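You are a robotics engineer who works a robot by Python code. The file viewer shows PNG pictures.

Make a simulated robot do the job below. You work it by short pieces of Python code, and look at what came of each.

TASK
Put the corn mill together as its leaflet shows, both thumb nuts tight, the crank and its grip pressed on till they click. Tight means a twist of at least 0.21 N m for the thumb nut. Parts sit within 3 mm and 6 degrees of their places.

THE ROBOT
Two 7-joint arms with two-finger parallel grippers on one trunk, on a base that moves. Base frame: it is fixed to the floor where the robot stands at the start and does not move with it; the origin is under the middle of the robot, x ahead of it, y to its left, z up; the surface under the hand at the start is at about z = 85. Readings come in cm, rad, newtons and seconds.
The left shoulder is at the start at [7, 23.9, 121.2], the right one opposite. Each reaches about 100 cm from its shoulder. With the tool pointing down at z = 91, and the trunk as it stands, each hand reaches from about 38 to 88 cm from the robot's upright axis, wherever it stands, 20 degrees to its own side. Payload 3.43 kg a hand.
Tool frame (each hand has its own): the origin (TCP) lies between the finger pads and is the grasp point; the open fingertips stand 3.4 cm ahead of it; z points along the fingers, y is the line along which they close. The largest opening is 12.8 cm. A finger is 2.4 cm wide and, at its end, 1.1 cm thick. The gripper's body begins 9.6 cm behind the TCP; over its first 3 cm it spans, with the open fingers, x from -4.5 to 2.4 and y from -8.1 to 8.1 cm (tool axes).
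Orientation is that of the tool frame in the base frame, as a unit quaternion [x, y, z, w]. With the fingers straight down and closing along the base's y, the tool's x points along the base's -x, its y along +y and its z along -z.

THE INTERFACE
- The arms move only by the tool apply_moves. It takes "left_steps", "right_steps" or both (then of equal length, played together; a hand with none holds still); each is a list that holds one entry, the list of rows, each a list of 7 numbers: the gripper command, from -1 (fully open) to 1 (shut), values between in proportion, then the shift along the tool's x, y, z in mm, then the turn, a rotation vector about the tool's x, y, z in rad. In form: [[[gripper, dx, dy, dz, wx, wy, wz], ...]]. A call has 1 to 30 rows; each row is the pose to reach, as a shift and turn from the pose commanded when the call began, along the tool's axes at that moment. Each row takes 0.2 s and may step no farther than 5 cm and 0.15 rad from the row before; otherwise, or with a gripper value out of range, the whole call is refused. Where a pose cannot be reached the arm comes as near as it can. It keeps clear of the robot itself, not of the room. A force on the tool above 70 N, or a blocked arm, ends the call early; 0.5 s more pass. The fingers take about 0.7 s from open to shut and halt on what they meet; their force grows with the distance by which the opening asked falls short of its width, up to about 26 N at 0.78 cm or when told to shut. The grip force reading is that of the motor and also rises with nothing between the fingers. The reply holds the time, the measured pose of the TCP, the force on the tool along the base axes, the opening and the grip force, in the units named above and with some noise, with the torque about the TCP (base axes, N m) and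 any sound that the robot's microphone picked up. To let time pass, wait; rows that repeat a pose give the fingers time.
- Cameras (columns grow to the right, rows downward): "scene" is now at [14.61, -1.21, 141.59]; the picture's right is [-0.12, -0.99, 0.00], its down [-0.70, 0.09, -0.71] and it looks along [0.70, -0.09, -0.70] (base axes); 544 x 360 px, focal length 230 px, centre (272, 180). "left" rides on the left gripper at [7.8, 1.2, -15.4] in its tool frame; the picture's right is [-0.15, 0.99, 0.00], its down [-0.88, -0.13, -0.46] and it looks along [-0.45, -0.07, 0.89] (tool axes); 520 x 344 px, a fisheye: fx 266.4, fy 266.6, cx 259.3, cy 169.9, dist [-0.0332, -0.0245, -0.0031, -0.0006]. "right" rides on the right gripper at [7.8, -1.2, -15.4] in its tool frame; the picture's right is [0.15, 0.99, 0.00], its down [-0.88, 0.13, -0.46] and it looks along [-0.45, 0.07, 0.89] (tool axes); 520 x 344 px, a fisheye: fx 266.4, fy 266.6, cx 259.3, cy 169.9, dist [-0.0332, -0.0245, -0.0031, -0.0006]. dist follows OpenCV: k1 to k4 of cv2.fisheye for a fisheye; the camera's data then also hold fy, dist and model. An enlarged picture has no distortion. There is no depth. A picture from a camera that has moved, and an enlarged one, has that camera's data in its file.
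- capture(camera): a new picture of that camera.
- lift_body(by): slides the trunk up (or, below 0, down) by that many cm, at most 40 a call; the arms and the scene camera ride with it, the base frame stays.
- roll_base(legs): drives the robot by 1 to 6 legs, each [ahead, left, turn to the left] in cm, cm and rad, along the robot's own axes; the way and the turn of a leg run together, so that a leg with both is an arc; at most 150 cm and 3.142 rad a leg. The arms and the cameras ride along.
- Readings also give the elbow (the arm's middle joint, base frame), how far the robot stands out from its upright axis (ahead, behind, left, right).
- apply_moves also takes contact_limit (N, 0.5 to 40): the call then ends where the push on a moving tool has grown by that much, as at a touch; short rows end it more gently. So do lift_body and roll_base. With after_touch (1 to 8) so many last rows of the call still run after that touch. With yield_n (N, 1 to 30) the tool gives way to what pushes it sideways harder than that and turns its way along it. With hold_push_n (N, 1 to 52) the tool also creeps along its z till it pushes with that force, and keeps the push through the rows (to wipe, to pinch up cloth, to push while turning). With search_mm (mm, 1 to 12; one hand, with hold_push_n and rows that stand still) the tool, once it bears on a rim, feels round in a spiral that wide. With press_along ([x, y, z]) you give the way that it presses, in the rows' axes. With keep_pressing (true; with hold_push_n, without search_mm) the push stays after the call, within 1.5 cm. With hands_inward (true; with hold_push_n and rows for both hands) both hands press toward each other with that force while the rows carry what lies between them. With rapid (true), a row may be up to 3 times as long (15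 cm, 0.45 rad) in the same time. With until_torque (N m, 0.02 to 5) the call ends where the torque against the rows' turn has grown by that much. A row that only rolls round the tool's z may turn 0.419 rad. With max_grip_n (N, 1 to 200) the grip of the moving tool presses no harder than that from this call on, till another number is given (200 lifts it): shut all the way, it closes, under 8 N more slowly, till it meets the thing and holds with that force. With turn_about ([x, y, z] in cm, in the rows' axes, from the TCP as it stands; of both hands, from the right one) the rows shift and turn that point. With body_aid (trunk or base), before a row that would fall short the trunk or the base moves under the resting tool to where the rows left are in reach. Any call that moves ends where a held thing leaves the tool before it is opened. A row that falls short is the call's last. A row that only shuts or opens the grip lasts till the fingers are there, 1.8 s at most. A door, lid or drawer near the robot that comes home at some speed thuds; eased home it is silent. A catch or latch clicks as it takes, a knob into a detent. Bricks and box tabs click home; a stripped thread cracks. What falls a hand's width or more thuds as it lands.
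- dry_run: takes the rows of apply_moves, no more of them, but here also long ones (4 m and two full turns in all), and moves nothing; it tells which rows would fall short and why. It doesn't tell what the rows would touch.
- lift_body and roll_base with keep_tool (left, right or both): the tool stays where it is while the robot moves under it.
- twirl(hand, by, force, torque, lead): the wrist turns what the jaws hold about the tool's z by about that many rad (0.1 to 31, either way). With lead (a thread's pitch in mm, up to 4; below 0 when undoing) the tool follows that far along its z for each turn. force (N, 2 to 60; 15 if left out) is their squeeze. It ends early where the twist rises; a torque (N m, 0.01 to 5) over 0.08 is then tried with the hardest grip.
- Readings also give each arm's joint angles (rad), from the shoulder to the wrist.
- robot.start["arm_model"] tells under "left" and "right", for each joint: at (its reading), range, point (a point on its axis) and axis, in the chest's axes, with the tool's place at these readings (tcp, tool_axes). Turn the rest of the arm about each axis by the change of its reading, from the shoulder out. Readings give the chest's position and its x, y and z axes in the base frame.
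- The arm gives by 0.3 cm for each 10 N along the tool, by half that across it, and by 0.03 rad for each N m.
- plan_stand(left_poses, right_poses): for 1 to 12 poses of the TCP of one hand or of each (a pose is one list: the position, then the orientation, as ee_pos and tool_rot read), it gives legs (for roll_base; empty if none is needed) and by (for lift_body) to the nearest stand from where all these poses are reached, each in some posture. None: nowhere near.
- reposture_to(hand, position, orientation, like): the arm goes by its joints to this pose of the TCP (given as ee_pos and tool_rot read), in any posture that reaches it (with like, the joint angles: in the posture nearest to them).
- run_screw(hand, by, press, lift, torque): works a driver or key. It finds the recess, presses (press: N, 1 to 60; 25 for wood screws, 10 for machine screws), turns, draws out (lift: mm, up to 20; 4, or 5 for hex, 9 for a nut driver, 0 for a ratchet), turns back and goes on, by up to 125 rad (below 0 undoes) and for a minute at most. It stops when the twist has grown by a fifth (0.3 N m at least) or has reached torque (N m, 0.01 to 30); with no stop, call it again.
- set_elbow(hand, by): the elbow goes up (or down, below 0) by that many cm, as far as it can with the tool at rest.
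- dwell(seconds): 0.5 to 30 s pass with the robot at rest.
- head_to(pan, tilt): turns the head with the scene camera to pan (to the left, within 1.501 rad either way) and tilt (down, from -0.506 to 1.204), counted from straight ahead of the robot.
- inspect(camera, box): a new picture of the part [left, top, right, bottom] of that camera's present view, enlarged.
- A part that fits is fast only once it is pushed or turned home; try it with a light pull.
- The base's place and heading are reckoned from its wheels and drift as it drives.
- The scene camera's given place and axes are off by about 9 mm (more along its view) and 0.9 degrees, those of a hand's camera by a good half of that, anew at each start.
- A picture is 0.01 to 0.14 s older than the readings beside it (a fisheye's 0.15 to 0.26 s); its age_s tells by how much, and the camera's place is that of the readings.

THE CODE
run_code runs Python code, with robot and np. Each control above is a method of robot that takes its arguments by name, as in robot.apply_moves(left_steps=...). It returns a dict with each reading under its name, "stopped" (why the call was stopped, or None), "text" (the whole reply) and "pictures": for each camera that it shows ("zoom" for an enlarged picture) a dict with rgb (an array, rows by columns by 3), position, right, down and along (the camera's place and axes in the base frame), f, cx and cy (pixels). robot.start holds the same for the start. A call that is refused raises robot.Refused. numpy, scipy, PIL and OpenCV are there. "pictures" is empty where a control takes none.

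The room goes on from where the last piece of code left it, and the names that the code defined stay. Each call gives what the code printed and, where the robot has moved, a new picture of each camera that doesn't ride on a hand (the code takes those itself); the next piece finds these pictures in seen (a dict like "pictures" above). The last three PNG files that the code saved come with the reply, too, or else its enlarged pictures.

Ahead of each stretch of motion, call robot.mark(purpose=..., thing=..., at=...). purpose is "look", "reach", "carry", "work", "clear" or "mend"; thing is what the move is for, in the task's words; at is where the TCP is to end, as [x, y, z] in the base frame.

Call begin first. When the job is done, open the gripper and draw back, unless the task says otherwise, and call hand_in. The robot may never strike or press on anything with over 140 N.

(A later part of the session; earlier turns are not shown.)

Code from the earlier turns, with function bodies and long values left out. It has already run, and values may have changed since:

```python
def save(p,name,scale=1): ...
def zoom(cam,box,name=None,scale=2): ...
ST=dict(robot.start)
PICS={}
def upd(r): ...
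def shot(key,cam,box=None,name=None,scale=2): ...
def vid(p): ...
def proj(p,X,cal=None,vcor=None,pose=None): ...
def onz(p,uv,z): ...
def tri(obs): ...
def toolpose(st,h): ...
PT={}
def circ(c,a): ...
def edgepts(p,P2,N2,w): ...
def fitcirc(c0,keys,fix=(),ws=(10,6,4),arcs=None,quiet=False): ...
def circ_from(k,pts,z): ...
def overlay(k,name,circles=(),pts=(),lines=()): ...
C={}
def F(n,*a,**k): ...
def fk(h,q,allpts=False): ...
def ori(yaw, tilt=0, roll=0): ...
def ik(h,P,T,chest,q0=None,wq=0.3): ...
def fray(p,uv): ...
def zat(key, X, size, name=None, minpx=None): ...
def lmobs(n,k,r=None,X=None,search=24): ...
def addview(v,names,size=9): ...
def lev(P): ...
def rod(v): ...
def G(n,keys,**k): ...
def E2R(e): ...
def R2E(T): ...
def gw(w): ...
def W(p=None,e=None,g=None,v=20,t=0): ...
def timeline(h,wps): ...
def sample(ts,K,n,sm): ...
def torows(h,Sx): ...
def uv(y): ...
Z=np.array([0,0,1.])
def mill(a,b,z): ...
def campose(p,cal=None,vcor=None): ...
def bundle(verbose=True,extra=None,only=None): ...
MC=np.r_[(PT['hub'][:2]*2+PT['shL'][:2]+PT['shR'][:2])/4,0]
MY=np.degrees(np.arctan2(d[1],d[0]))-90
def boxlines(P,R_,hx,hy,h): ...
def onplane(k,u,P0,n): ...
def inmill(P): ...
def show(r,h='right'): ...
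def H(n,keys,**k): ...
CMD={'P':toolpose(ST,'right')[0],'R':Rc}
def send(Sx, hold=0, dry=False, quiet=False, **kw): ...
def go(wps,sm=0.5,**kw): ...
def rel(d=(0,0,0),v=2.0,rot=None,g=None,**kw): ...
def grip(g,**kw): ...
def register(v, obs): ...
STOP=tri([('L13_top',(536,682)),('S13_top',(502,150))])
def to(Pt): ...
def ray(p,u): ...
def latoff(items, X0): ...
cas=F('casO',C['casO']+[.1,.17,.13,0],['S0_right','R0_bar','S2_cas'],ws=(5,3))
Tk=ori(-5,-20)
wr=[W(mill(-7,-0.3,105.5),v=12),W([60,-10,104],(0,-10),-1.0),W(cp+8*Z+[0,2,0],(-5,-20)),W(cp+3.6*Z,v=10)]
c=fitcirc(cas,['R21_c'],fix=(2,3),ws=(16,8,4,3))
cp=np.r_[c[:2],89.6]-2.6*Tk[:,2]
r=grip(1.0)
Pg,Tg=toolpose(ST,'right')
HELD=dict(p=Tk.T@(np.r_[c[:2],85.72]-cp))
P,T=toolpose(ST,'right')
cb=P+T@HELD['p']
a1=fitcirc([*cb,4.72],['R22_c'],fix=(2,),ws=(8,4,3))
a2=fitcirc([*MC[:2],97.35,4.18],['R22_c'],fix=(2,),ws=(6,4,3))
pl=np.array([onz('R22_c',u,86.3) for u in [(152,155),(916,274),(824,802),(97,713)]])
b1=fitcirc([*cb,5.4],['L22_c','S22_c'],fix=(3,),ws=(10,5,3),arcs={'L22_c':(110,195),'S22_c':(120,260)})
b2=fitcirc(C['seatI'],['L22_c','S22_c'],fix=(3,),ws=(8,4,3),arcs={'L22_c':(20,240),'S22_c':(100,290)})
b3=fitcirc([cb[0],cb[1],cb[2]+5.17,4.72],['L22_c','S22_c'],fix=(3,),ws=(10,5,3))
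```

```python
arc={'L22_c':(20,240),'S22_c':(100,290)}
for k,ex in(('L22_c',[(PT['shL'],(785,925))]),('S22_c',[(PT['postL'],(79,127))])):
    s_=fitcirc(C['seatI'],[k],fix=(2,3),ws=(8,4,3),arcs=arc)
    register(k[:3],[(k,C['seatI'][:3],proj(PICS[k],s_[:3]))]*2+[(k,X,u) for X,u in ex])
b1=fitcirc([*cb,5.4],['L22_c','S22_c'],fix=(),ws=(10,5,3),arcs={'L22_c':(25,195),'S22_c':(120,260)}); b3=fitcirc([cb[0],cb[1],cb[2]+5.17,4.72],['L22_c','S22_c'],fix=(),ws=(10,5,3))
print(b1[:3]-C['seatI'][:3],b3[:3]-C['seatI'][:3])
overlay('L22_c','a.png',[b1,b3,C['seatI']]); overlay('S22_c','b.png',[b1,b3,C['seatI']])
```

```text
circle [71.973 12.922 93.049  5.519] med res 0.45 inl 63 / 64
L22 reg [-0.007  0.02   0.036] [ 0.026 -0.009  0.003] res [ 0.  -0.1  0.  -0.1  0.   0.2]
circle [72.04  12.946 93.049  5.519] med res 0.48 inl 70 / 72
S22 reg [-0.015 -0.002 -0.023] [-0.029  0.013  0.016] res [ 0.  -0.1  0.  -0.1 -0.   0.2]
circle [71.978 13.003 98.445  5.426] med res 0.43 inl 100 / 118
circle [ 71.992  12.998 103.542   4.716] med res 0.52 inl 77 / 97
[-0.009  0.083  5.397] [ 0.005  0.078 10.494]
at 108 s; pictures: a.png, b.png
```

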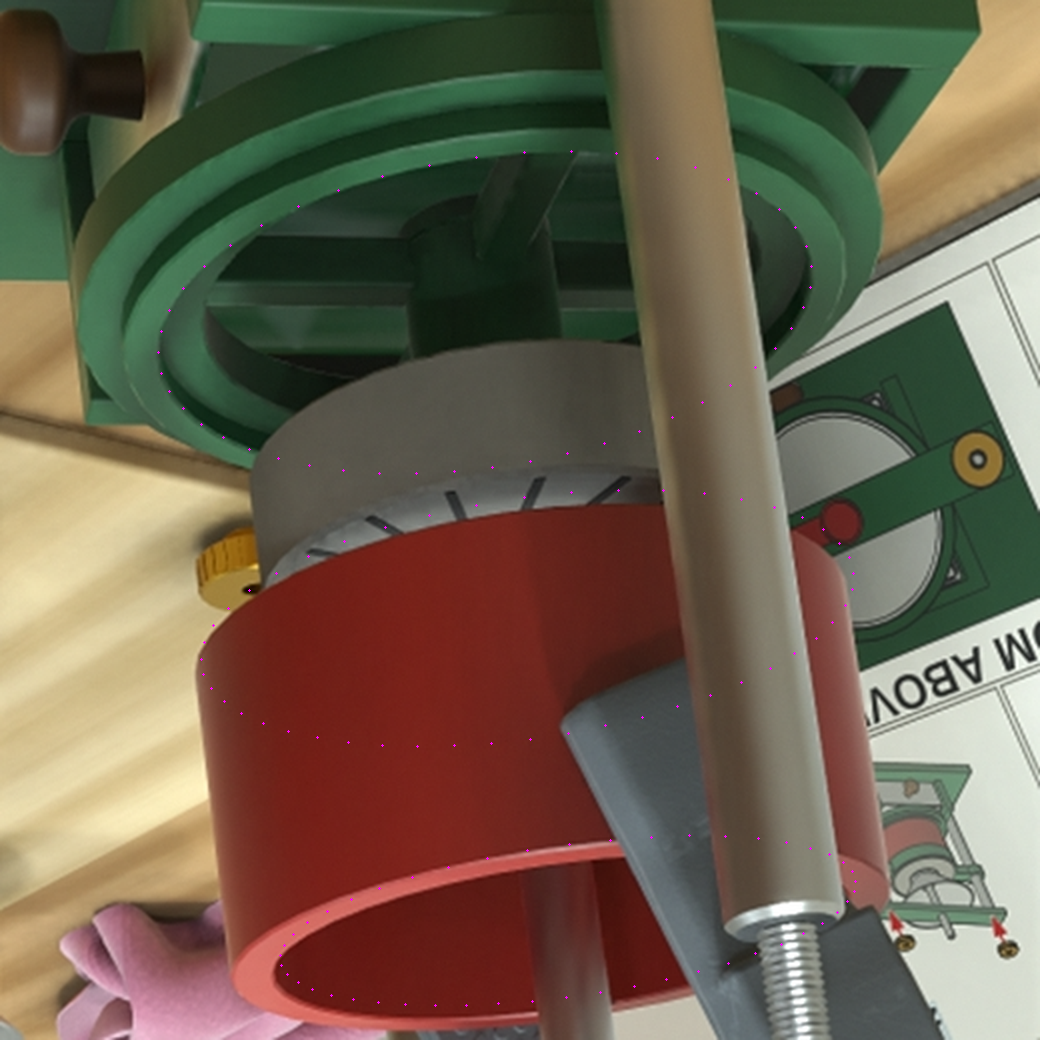

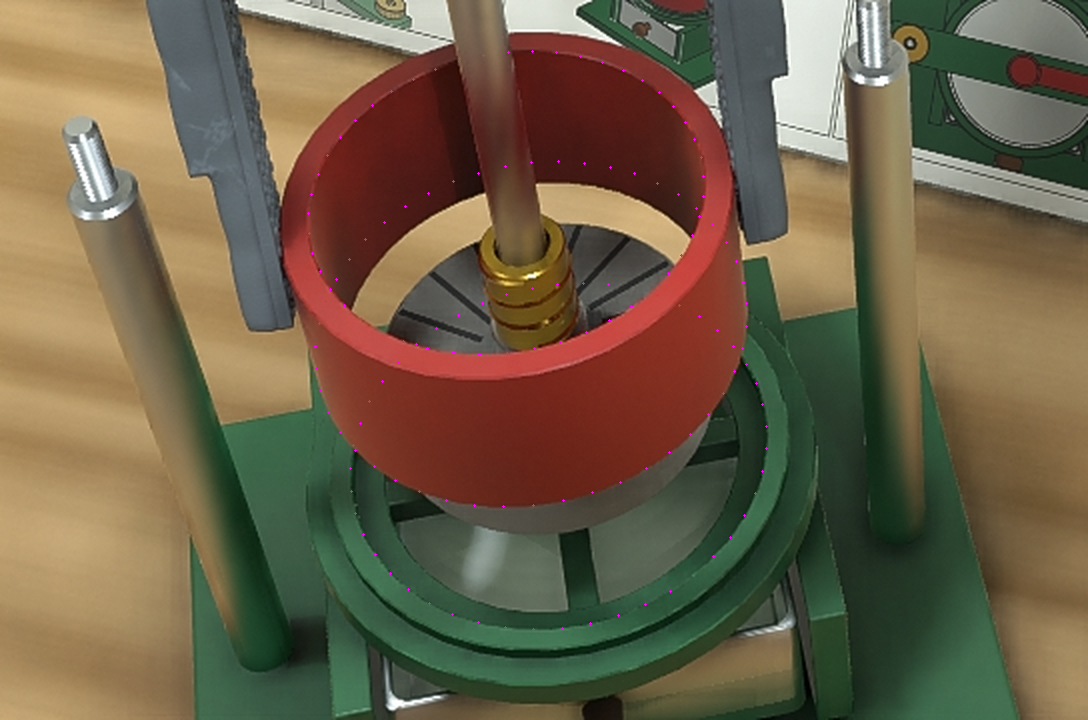

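```python
P0=CMD['P'].copy(); z0=ST['right_ee_pos'][2]; d=np.array([0.04,-0.09,0])
r=go([W(P0+d-0.8*Z,v=2),W(P0+d-6.3*Z,v=2.2)],sm=0.2,contact_limit=6); print('sank',z0-r['right_ee_pos'][2])
zat('L23_c',mill(0,0,95),15,'a.png'); zat('S23_c',mill(0,0,95),12,'b.png');
```

```text
t 112.3 stopped: stopped in row 16 (right hand): the force on the tool changed by as much as was asked; the commanded pose now lies on the row's line, as far along as the tool got
right [72.9  13.03 98.82] ypr [  6.06 -20.19   0.03] F [0.3, 0.8, -2.6] T [-0.02, -0.02, 0.02] w 10.71 25.8 q [ 1.41  0.04 -1.69  1.1  -1.37  1.58 -2.19]
   mill [ 0.916  0.019 98.82 ]
sank 5.890000000000001
at 112 s; pictures: scene, a.png, b.png
```

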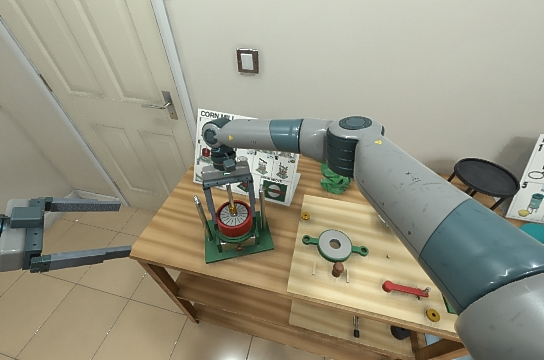

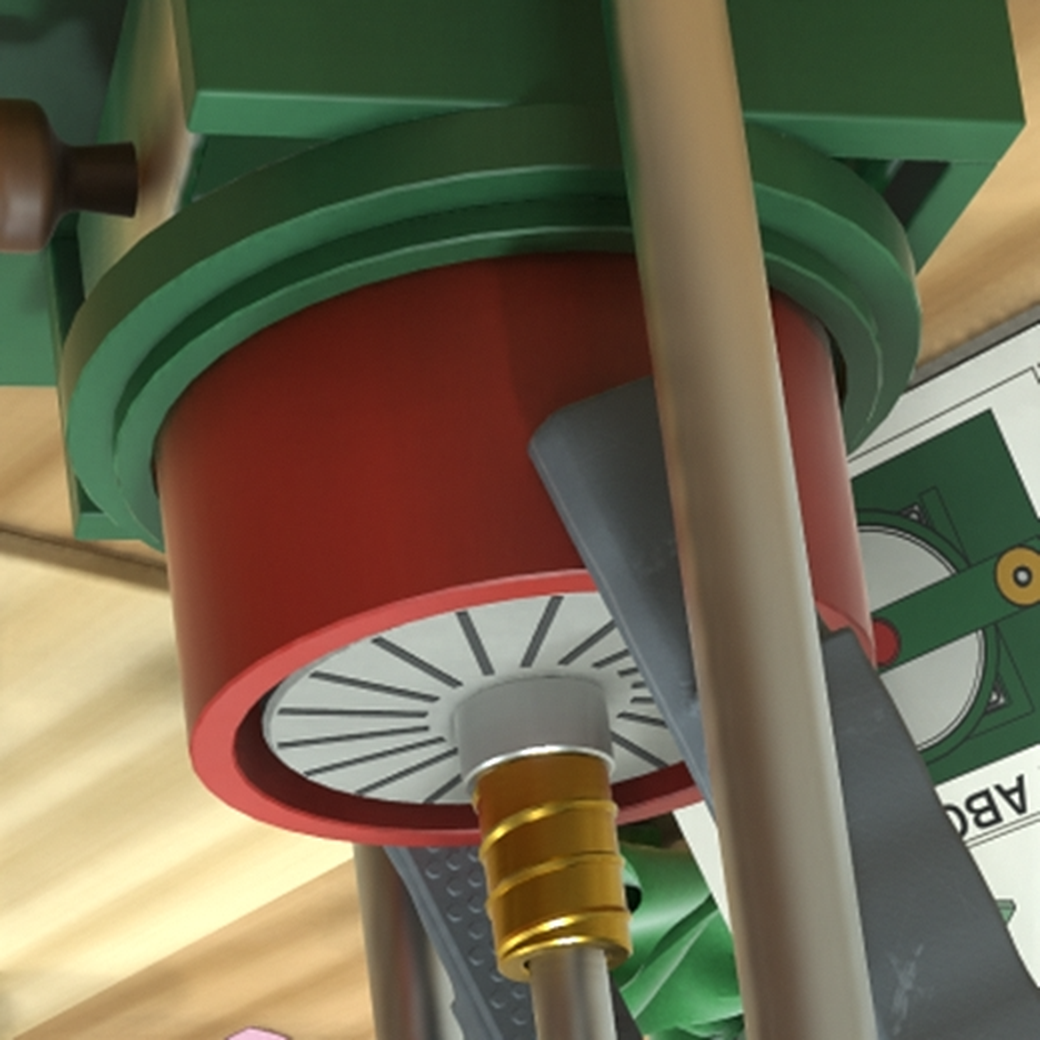

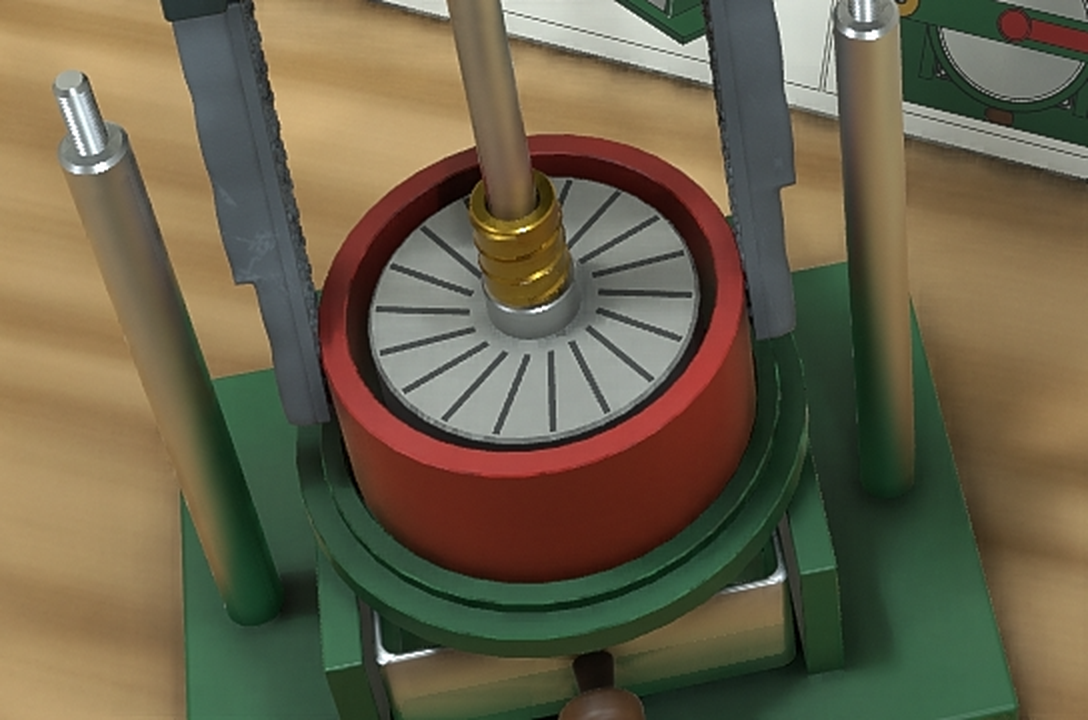

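```python
d=PT['upL']-PT['upR']; ey=np.degrees(np.arctan2(d[1],d[0])); uy=ey-180+40
Tk=ori(uy,-18); up=np.r_[PT['upC'][:2],87.1]-2.6*Tk[:,2]; print(ey,uy,up)
robot.mark(purpose='clear',thing='casing',at=list(map(float,CMD['P']+18*Z)))
grip(gw(12.0))
robot.mark(purpose='reach',thing='upper stone',at=list(map(float,up)))
P0=CMD['P'].copy()
wr=[W(P0+3*Z,v=8),W(P0+19.5*Z),W([67,-6,116],(-35,-18)),W(up+9*Z,(uy,-18)),W(up+2.8*Z,v=10)]
go(wr,dry=True); go(wr)
zat('R24_u',PT['upC'],20,'a.png')
u,q=lmobs('upC','R24_u',search=30); uc=onz('R24_u',u,PT['upC'][2]); print(q,uc,PT['upC'])
u,q=lmobs('upL','R24_u',search=30); ul=onz('R24_u',u,PT['upL'][2]); print(q,ul,PT['upL'],np.degrees(np.arctan2(*(ul-uc)[1::-1])))
```

```text
69.89357231065648 -70.10642768934352 [ 63.665 -19.106  89.573]
t 112.8 stopped: None
right [72.9  13.05 98.84] ypr [  6.16 -20.3   -0.06] F [0.2, 0.2, 0.2] T [0.01, 0.01, 0.0] w 12.04 0.1 q [ 1.41  0.04 -1.69  1.1  -1.37  1.59 -2.19]
{'right_mean force': [-0.32, 0.11, -1.19]}
   mill [ 0.918  0.039 98.84 ]
23 rows: every row is in reach
   err [-0.035 -0.254  0.097]
t 118.4 stopped: None
right [ 63.63 -19.36  92.47] ypr [-69.71 -18.2   -0.05] F [0.3, 0.5, 1.8] T [-0.01, 0.02, -0.02] w 12.04 0.0 q [ 1.29  0.99 -1.74  1.87 -1.56  1.07 -1.1 ]
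   mill [-11.73  -31.208  92.47 ]
1.0 [ 63.518 -18.388  87.853] [ 63.392 -18.351  87.853]
0.9333333333333333 [66.648 -9.851 87.53 ] [66.485 -9.883 87.53 ] 69.86991416340476
at 118 s; pictures: scene, a.png
```

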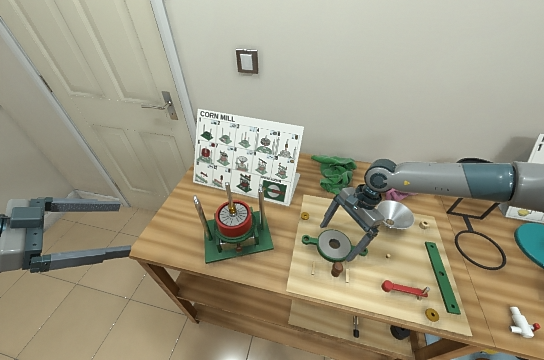

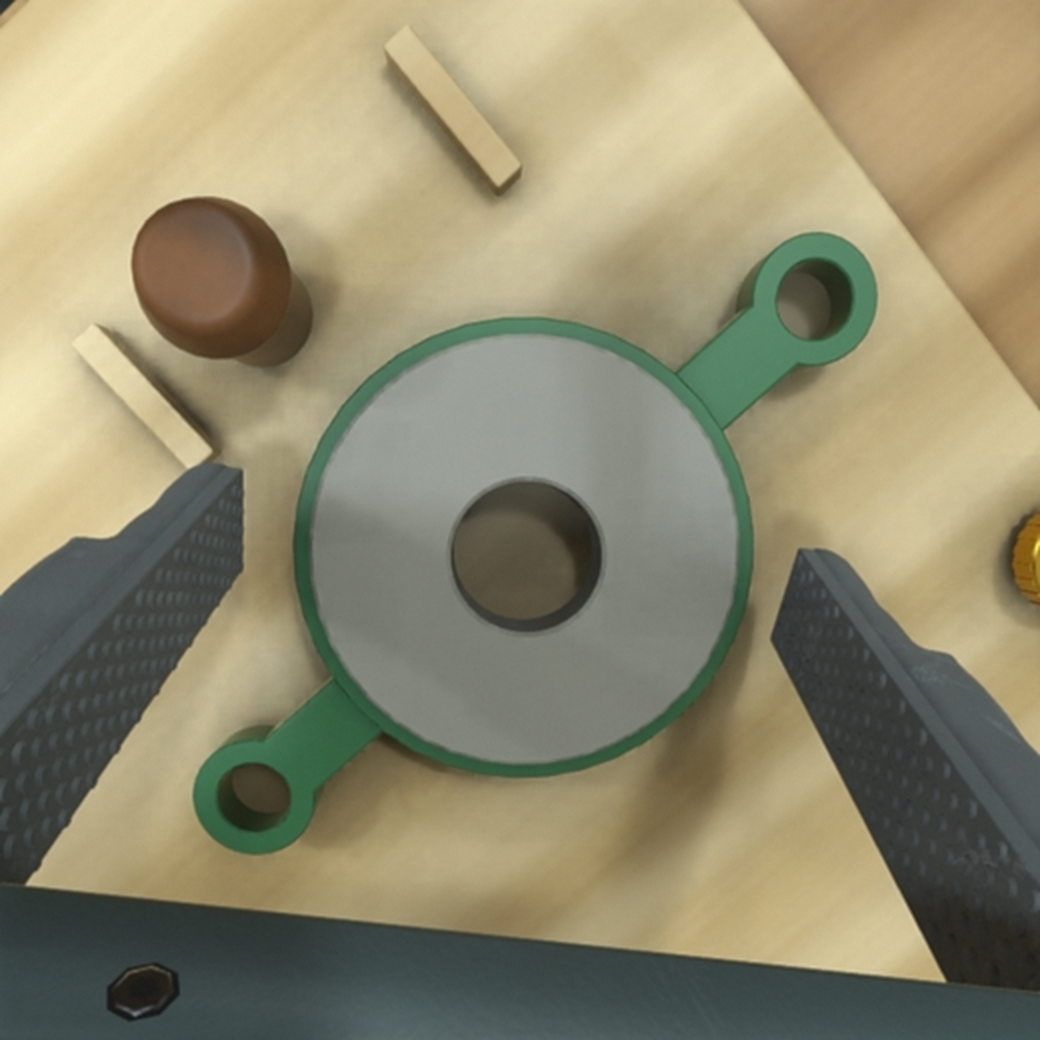

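```python
u,q=lmobs('upR','R24_u',search=30); ur=onz('R24_u',u,PT['upR'][2]); ey=np.degrees(np.arctan2(*(ul-ur)[1::-1])); print(q,ey,np.linalg.norm(ul-ur))
up=np.r_[uc[:2],87.1]-2.6*Tk[:,2]
go([W(to(up),v=6)],sm=0.3)
r=grip(1.0); Pg,Tg=toolpose(ST,'right')
HELD=dict(p=Tk.T@(np.r_[uc[:2],85.72]-up)); print(HELD,Tg.T@(np.r_[uc[:2],85.72]-Pg))
if 10.4<r['right_gripper_width']<11.1:
    y2=uy+(MY+90-ey); T2=ori(y2,-18); off=-T2@HELD['p']
    robot.mark(purpose='carry',thing='upper stone',at=list(map(float,mill(0,0,97.65)+off)))
    go([W(CMD['P']+7.5*Z,v=12),W(mill(-8,-22,112.6)+off,(y2-8,-18)),W(mill(-0.3,-0.6,113.2)+off,(y2,-18),v=18),W(mill(0,0,112)+off,v=5)])
    P,T=toolpose(ST,'right'); cb=P+T@HELD['p']; print(inmill(cb))
    if np.linalg.norm(inmill(cb)[:2])<0.5: go([W(to(mill(0,0,108.7)+off),v=6)],sm=0.3)
    zat('R25_u',mill(0,0,110),19,'a.png'); zat('L25_u',mill(0,2,109),14,'b.png'); zat('S25_u',mill(0,0,109),12,'c.png')
```

```text
0.9666666666666667 69.8215505374608 18.19256337781882
   err [-0.023 -0.019 -0.044]
t 119.5 stopped: None
right [ 63.79 -19.01  89.47] ypr [-69.64 -18.19  -0.04] F [1.0, -0.3, -0.4] T [0.0, 0.03, 0.01] w 12.04 0.1 q [ 1.24  0.96 -1.75  1.82 -1.58  1.03 -1.12]
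   mill [-11.533 -30.877  89.47 ]
t 120.5 stopped: None
right [ 63.82 -18.98  89.46] ypr [-69.97 -18.2   -0.09] F [0.8, 1.1, 0.2] T [-0.01, -0.02, 0.03] w 10.95 25.9 q [ 1.24  0.96 -1.75  1.82 -1.58  1.03 -1.12]
{'right_mean force': [0.27, -0.08, 0.04]}
   mill [-11.5  -30.85  89.46]
{'p': array([-0.426, -0.   ,  3.912])} [-0.541 -0.075  3.759]
   err [ 0.08  -0.038 -0.103]
t 125.4 stopped: None
right [ 72.65  12.32 115.75] ypr [-43.78 -18.09  -0.33] F [0.6, -0.8, -7.4] T [-0.05, -0.04, 0.0] w 10.95 26.1 q [ 1.64  0.25 -1.58  1.44 -1.21  1.47 -1.19]
   mill [  0.593  -0.661 115.75 ]
[  0.054  -0.056 111.899]
   err [0.018 0.06  0.026]
t 126.8 stopped: None
right [ 72.54  12.44 112.64] ypr [-43.78 -18.09  -0.33] F [0.7, 0.4, -7.8] T [-0.06, -0.01, 0.0] w 10.95 25.4 q [ 1.6   0.25 -1.6   1.45 -1.25  1.43 -1.2 ]
   mill [  0.496  -0.53  112.64 ]
at 127 s; pictures: scene, a.png, b.png, c.png
```

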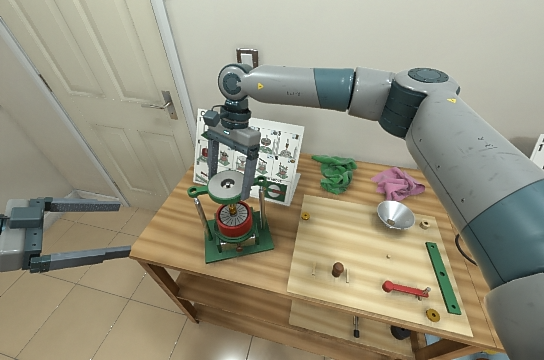

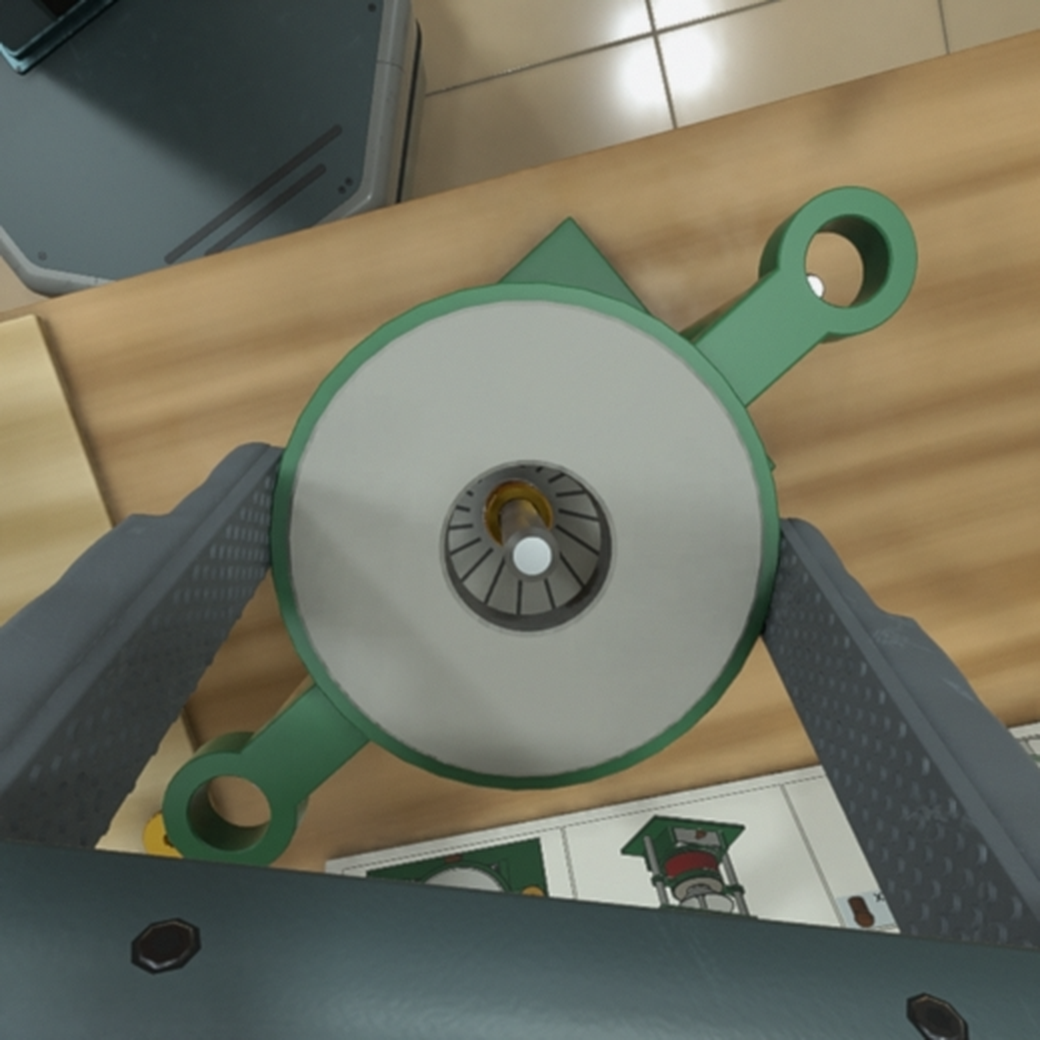

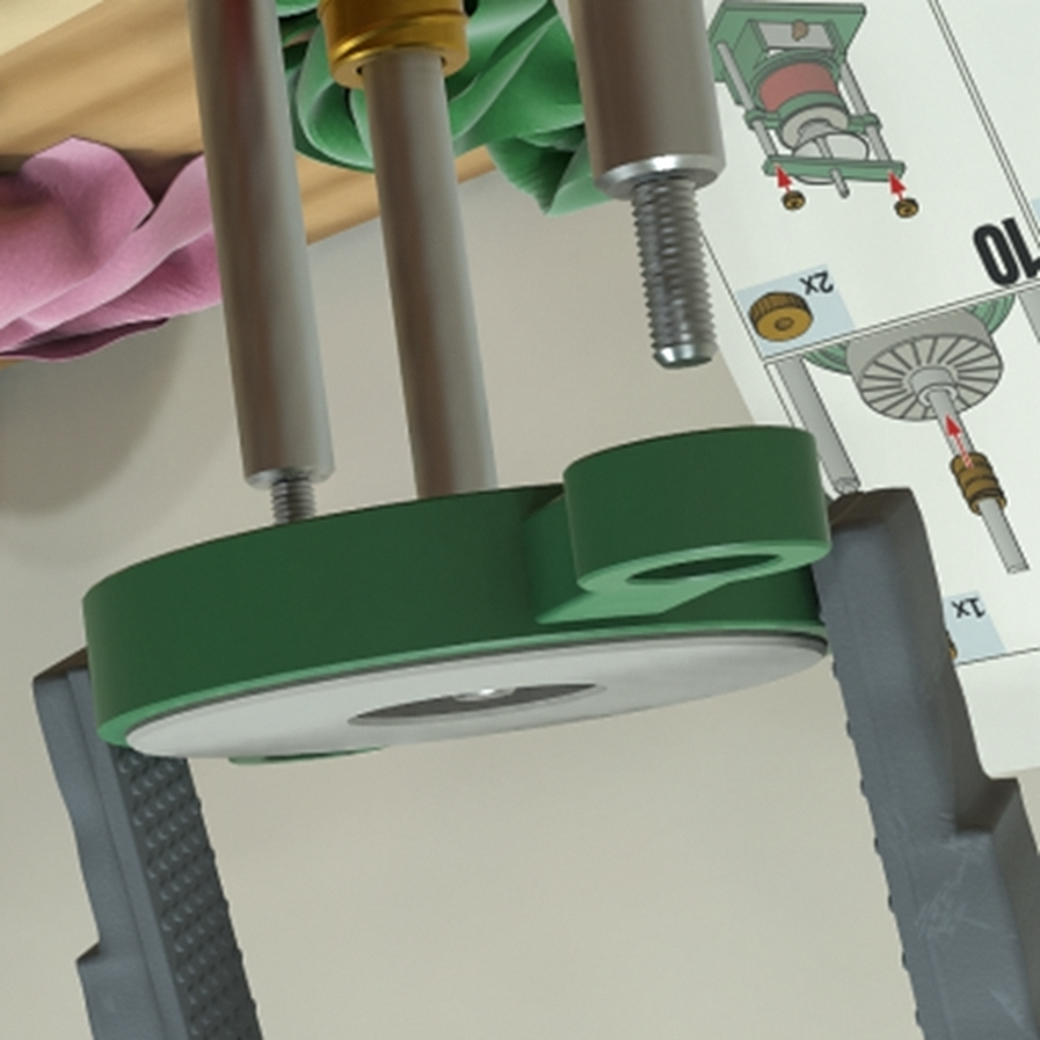

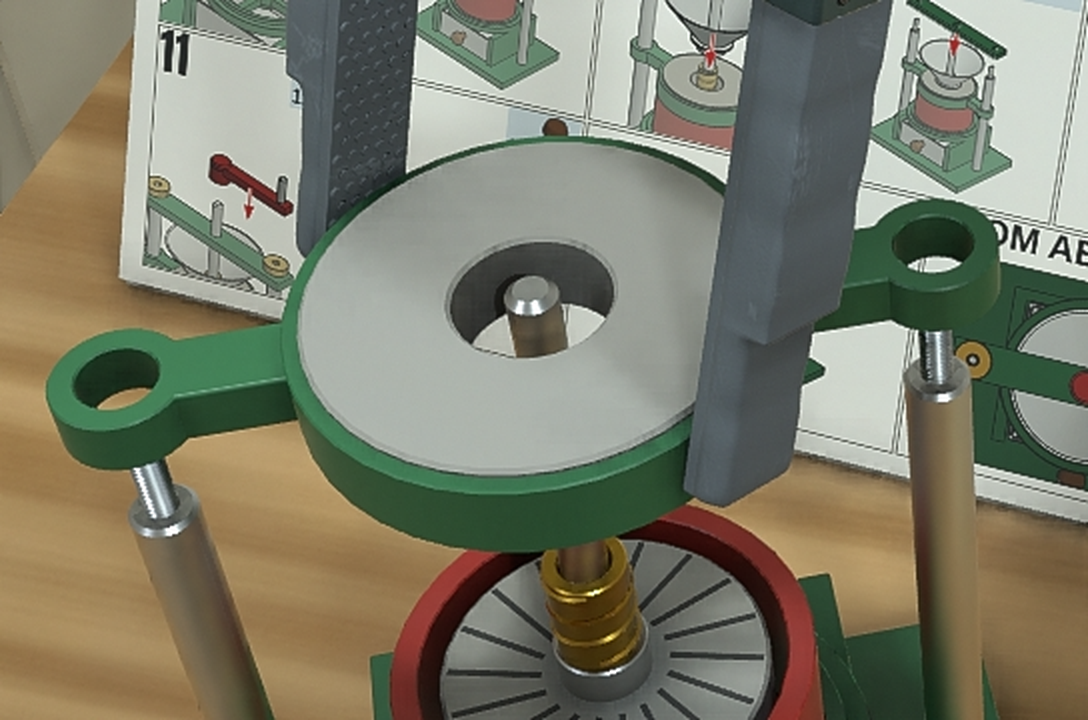

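```python
register('L25',[('L25_u',PT['postL'],(684,358)),('L25_u',PT['shL'],(660,178)),('L25_u',PT['shR'],(290,477))])
register('S25',[('S25_u',PT['shL'],(164,506)),('S25_u',PT['shR'],(938,377)),('S25_u',STOP,(531.5,289))])
eL=tri([('L25_u',(703,568)),('S25_u',(117,379))]); eC=tri([('L25_u',(478,704)),('S25_u',(531,297))])
eL=fitcirc([*eL,.905],['L25_u','S25_u'],ws=(5,3))[:3]; eC=fitcirc([*eC,1.8],['L25_u','S25_u'],ws=(5,3))[:3]
uS,q=lmobs('upR','S25_u',X=2*eC-eL-0.66*Z,search=16); eR=tri([('S25_u',uS),('L25_u',(305,755))]); print(q)
print('L',inmill(eL)-inmill(PT['shL']),'C',inmill(eC),'R',inmill(eR)-inmill(PT['shR']))
rl=onz('R25_u',lmobs('upL','R25_u',X=eL)[0],eL[2]); rr=onz('R25_u',lmobs('upR','R25_u',X=eR)[0],eR[2]); rs=onz('R25_u',(532,554.5),STOP[2])
print('right cam',inmill(rl-rs+STOP),inmill(rr-rs+STOP))
```

```text
L25 reg [ 0.009 -0.027  0.053] [-0.015  0.014  0.039] res [ 0.9  0.1 -1.   0.1  0.2 -0.2]
S25 reg [-0.035 -0.004 -0.015] [-0.103  0.015  0.113] res [-0.2  0.5  0.1 -1.3  0.1  0.8]
circle [ 70.717  21.805 110.793   0.9  ] med res 0.36 inl 118 / 131
circle [ 71.734  12.942 111.288   1.794] med res 0.59 inl 69 / 93
0.8666666666666667
L [-0.318 -0.044  4.64 ] C [ -0.252   0.054 111.288] R [-0.398  0.041  4.856]
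right cam [ -0.169   9.011 110.793] [ -0.221  -8.935 111.016]
at 127 s; pictures: none, as the robot has not moved
```

```python
P0=CMD['P'].copy(); z0=ST['right_ee_pos'][2]; d=0.27*uv(MY)-0.05*uv(MY+90)
e=R2E(rod(np.radians(0.6*uv(MY)+0.2*Z))@CMD['R'])
r=go([W(P0+d-0.8*Z,e,v=2),W(P0+d-11.6*Z,v=2.4)],sm=0.2,contact_limit=8); print('sank',z0-r['right_ee_pos'][2])
zat('L26_u',mill(0,2,103),22,'a.png'); zat('S26_u',mill(0,0,100),12,'b.png');
```

```text
t 132.8 stopped: stopped in row 26 (right hand): the force on the tool changed by as much as was asked; the commanded pose now lies on the row's line, as far along as the tool got
right [ 72.72  12.46 101.36] ypr [-43.7  -18.41  -0.19] F [0.6, -0.6, -5.8] T [-0.17, 0.02, 0.01] w 10.95 25.6 q [ 1.44  0.23 -1.66  1.4  -1.37  1.32 -1.26]
   mill [  0.677  -0.529 101.36 ]
sank 11.280000000000001
at 133 s; pictures: scene, a.png, b.png
```

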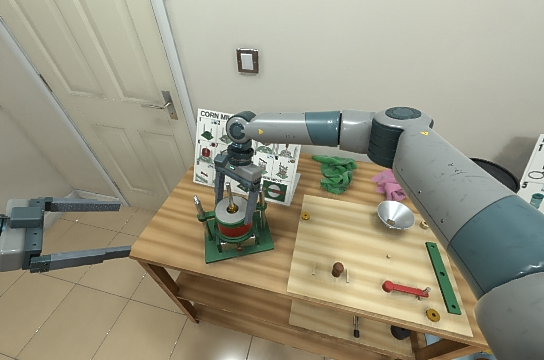

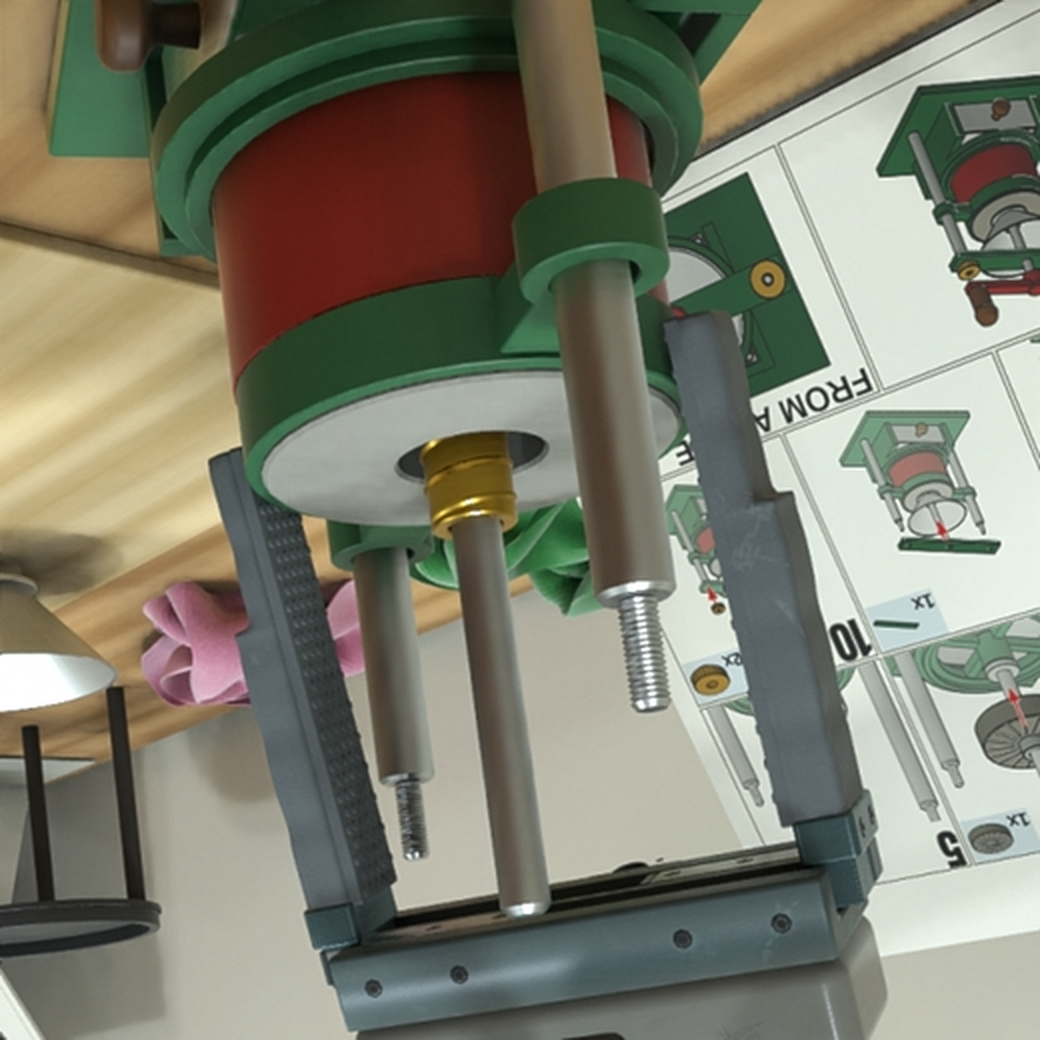

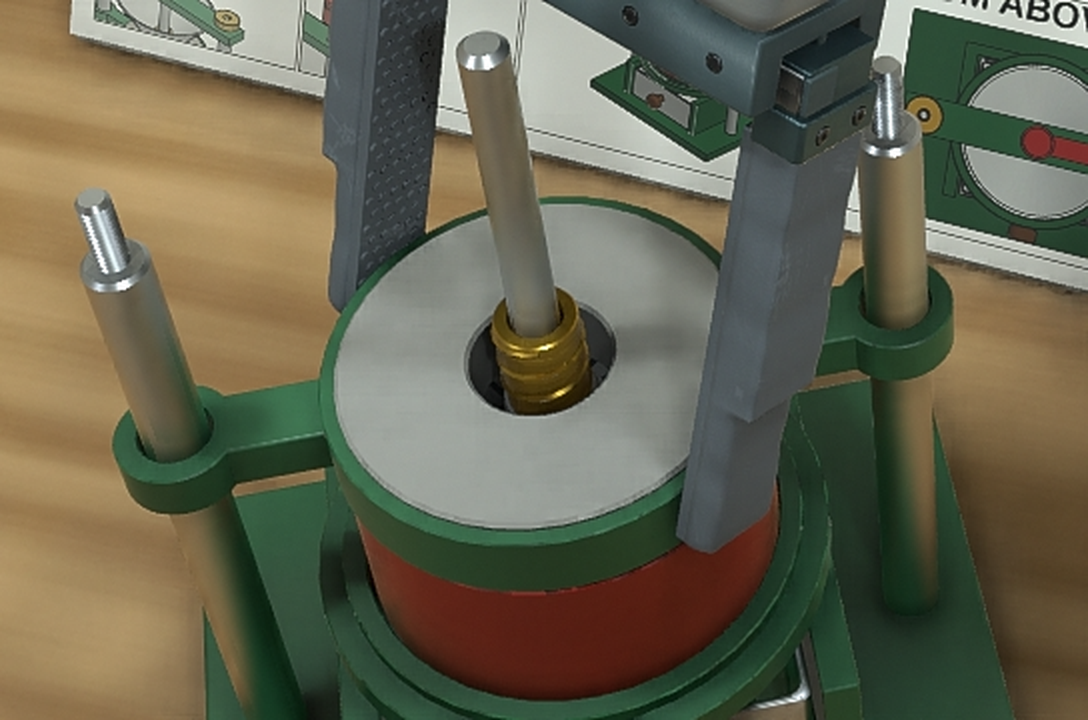

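```python
hop=F('hopO',C['hopO']+[.1,.17,.13,0],['S0_hopper','S1_hop','S2_hop','L0_shaft'],ws=(5,3))
hy=-27; Tk=ori(hy,-20); hp=hop[:3]-2.0*Tk[:,2]
robot.mark(purpose='clear',thing='upper stone',at=list(map(float,CMD['P']+16*Z)))
grip(-1.0)
robot.mark(purpose='reach',thing='hopper',at=list(map(float,hp)))
P0=CMD['P'].copy()
wr=[W(P0+3*Z,v=8),W(P0+17*Z),W([71,-8,117],(-38,-19)),W(hp+9*Z,(hy,-20)),W(hp+2.9*Z,v=10)]
go(wr,dry=True); go(wr)
zat('R27_h',hop,15,'a.png'); zat('L27_u',mill(0,0,100),13,'b.png'); zat('S27_u',mill(0,0,102),12,'c.png')
c=fitcirc(hop,['R27_h'],fix=(2,3),ws=(12,6,4,3)); fitcirc(c,['R27_h'],fix=(2,),ws=(4,3)); overlay('R27_h','a.png',[c])
```

```text
hopO circle [ 69.671 -40.866  91.67    6.016] med res 0.08 inl 278 / 288
t 133.4 stopped: None
right [ 72.71  12.47 101.38] ypr [-43.52 -18.69   0.23] F [-0.2, -0.4, 0.1] T [0.0, -0.03, 0.01] w 12.81 0.2 q [ 1.44  0.23 -1.66  1.4  -1.37  1.32 -1.26]
{'right_mean force': [0.33, 0.26, -1.83]}
   mill [  0.668  -0.518 101.38 ]
26 rows: every row is in reach
   err [ 0.13  -0.254  0.06 ]
t 139.9 stopped: None
right [ 70.41 -41.43  96.51] ypr [-27.25 -19.92   0.03] F [-0.2, -0.3, -0.9] T [0.0, 0.01, -0.01] w 12.81 0.0 q [ 1.33  1.   -1.62  1.24 -1.39  1.55 -2.45]
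   mill [ -7.323 -53.872  96.51 ]
circle [ 69.795 -40.79   91.67    6.016] med res 1.31 inl 42 / 72
circle [ 69.818 -40.793  91.67    6.045] med res 0.22 inl 72 / 72
at 140 s; pictures: scene, b.png, c.png, a.png
```

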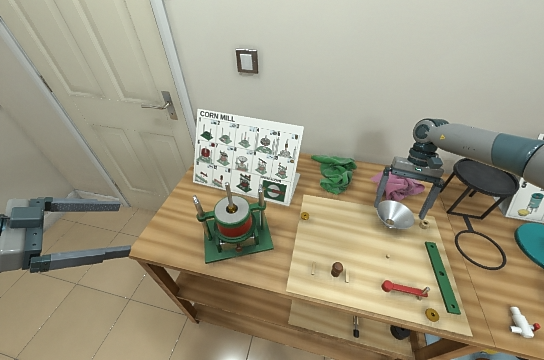

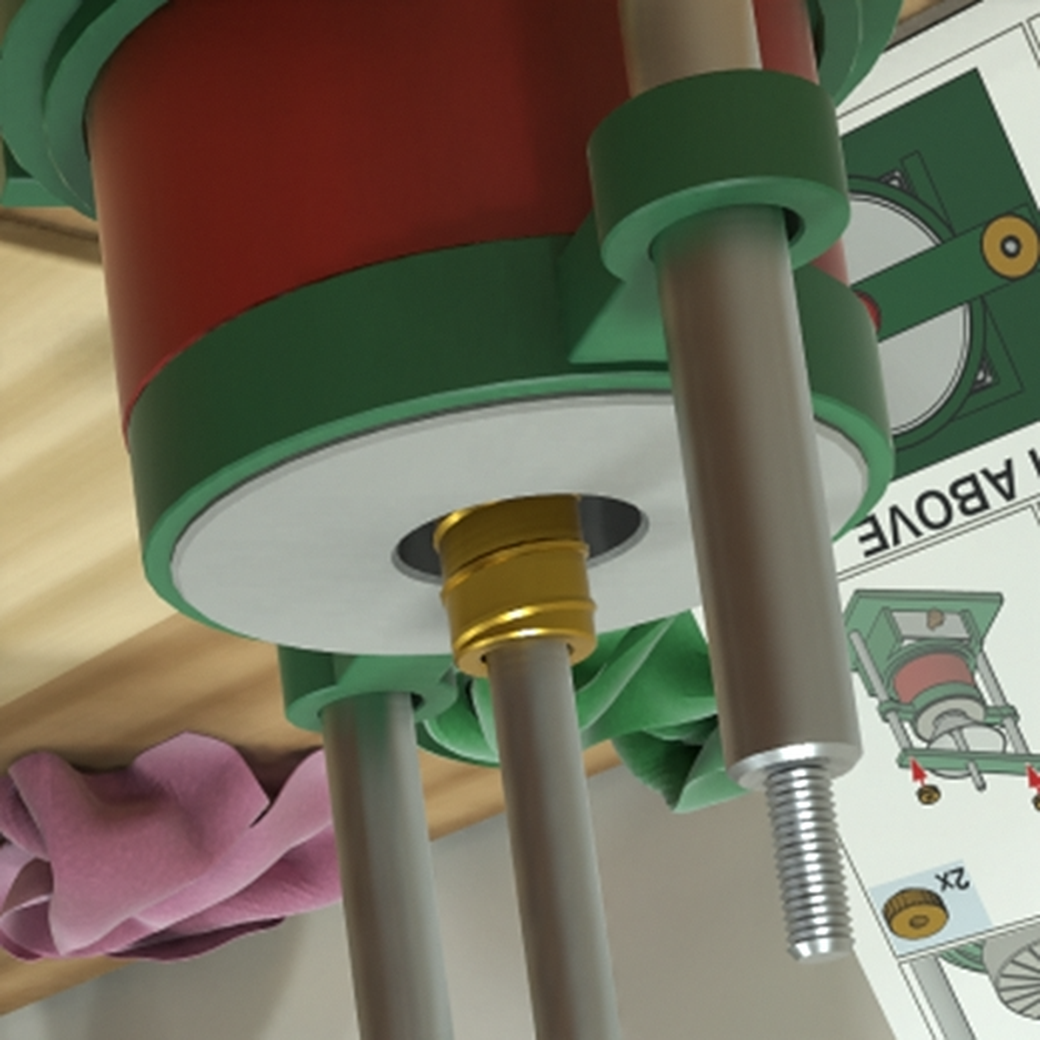

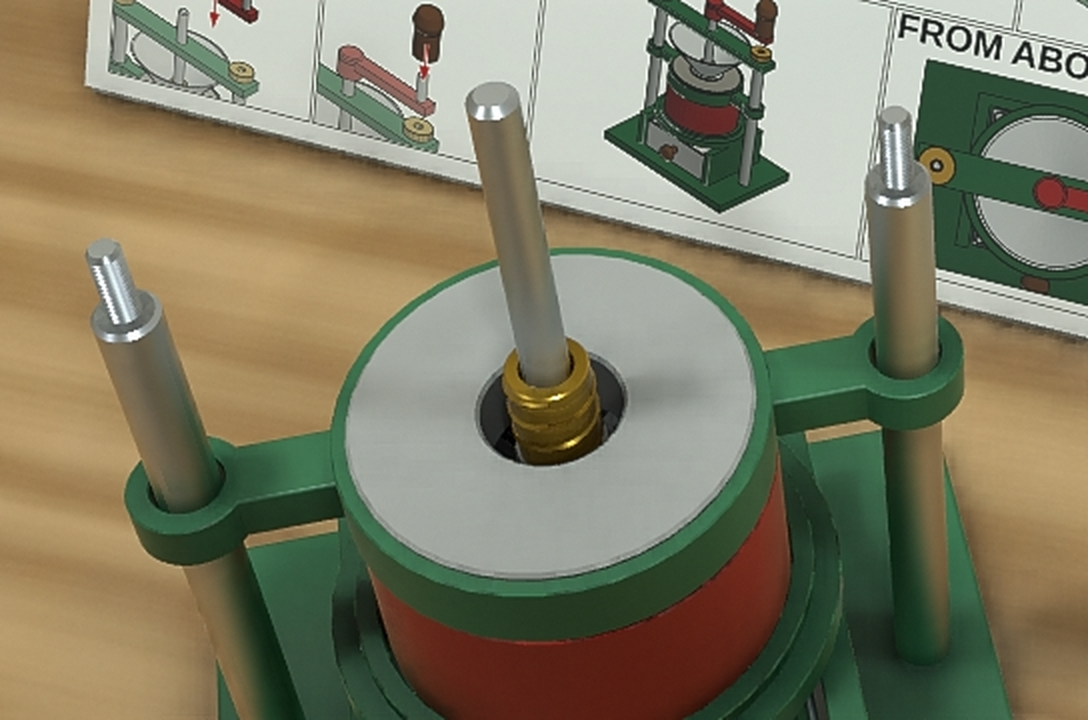

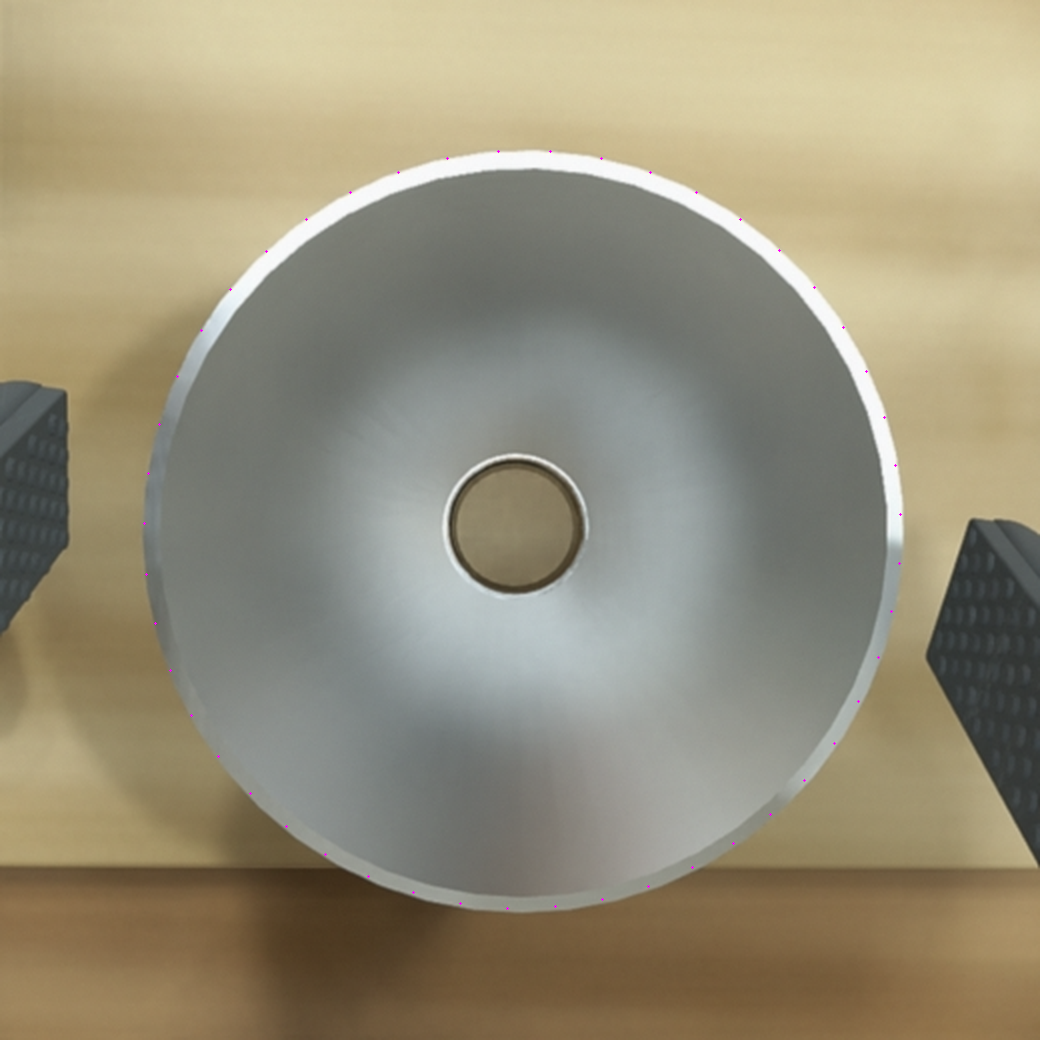

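```python
register('L27',[('L27_u',PT['postL'],(821,954)),('L27_u',PT['shL'],(797,769))])
register('S27',[('S27_u',PT['postL'],(102.5,249)),('S27_u',PT['postR'],(894,115)),('S27_u',PT['shL'],(126,312)),('S27_u',PT['shR'],(897,183))])
HOLE=fitcirc([*MC[:2],99.8,1.8],['L27_u','S27_u'],ws=(8,4,3)); print(inmill(HOLE[:3])); fitcirc([*MC[:2],99.8,5.09],['L27_u','S27_u'],ws=(6,4,3))
print('shaft top',inmill(onz('S27_u',(492,96),STOP[2])))
hc=np.array([69.818,-40.793,91.67]); hp=hc-2.0*Tk[:,2]; tgt=to(hp)
r=go([W(tgt+2.3*Z,v=2.5),W(tgt,v=2.5)],sm=0.2,contact_limit=3)
if not r['stopped']:
    r=grip(1.0,max_grip_n=15); Pg,Tg=toolpose(ST,'right')
    HELD=dict(p=Tk.T@(np.r_[hc[:2],85.72]-hp)); print(HELD,Tg.T@(np.r_[hc[:2],85.72]-Pg))
    zat('R28_h',hop,15,'a.png')
```

```text
L27 reg [0.014 0.009 0.014] [-0.037  0.043  0.014] res [ 1.3 -0.1 -1.3  0.1]
S27 reg [-0.075 -0.02   0.046] [-0.08   0.012  0.065] res [-0.3 -0.2  0.1  1.4 -0.3  0.8  0.7 -2. ]
circle [72.051 12.945 99.927  1.792] med res 0.61 inl 100 / 125
[ 0.063  0.025 99.927]
circle [72.065 12.95  99.899  5.108] med res 0.04 inl 113 / 119
shaft top [ -0.05   -0.038 111.196]
   err [ 0.09  -0.009  0.097]
t 141.9 stopped: None
right [ 70.44 -40.96  93.61] ypr [-27.25 -19.92   0.03] F [-0.3, 0.5, -0.1] T [0.01, -0.03, 0.0] w 12.81 0.1 q [ 1.28  0.97 -1.62  1.21 -1.4   1.5  -2.46]
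   mill [ -7.244 -53.408  93.61 ]
t 142.8 stopped: None
right [ 70.43 -40.99  93.61] ypr [-26.92 -19.97  -0.16] F [-0.9, -0.6, -0.1] T [-0.04, 0.0, 0.0] w 11.87 15.2 q [ 1.28  0.97 -1.62  1.21 -1.4   1.51 -2.46]
{'right_mean force': [-0.26, -0.83, 0.31]}
   mill [ -7.257 -53.436  93.61 ]
{'p': array([-2.035, -0.   ,  7.591])} [-2.098 -0.08   7.633]
at 143 s; pictures: scene, a.png
```

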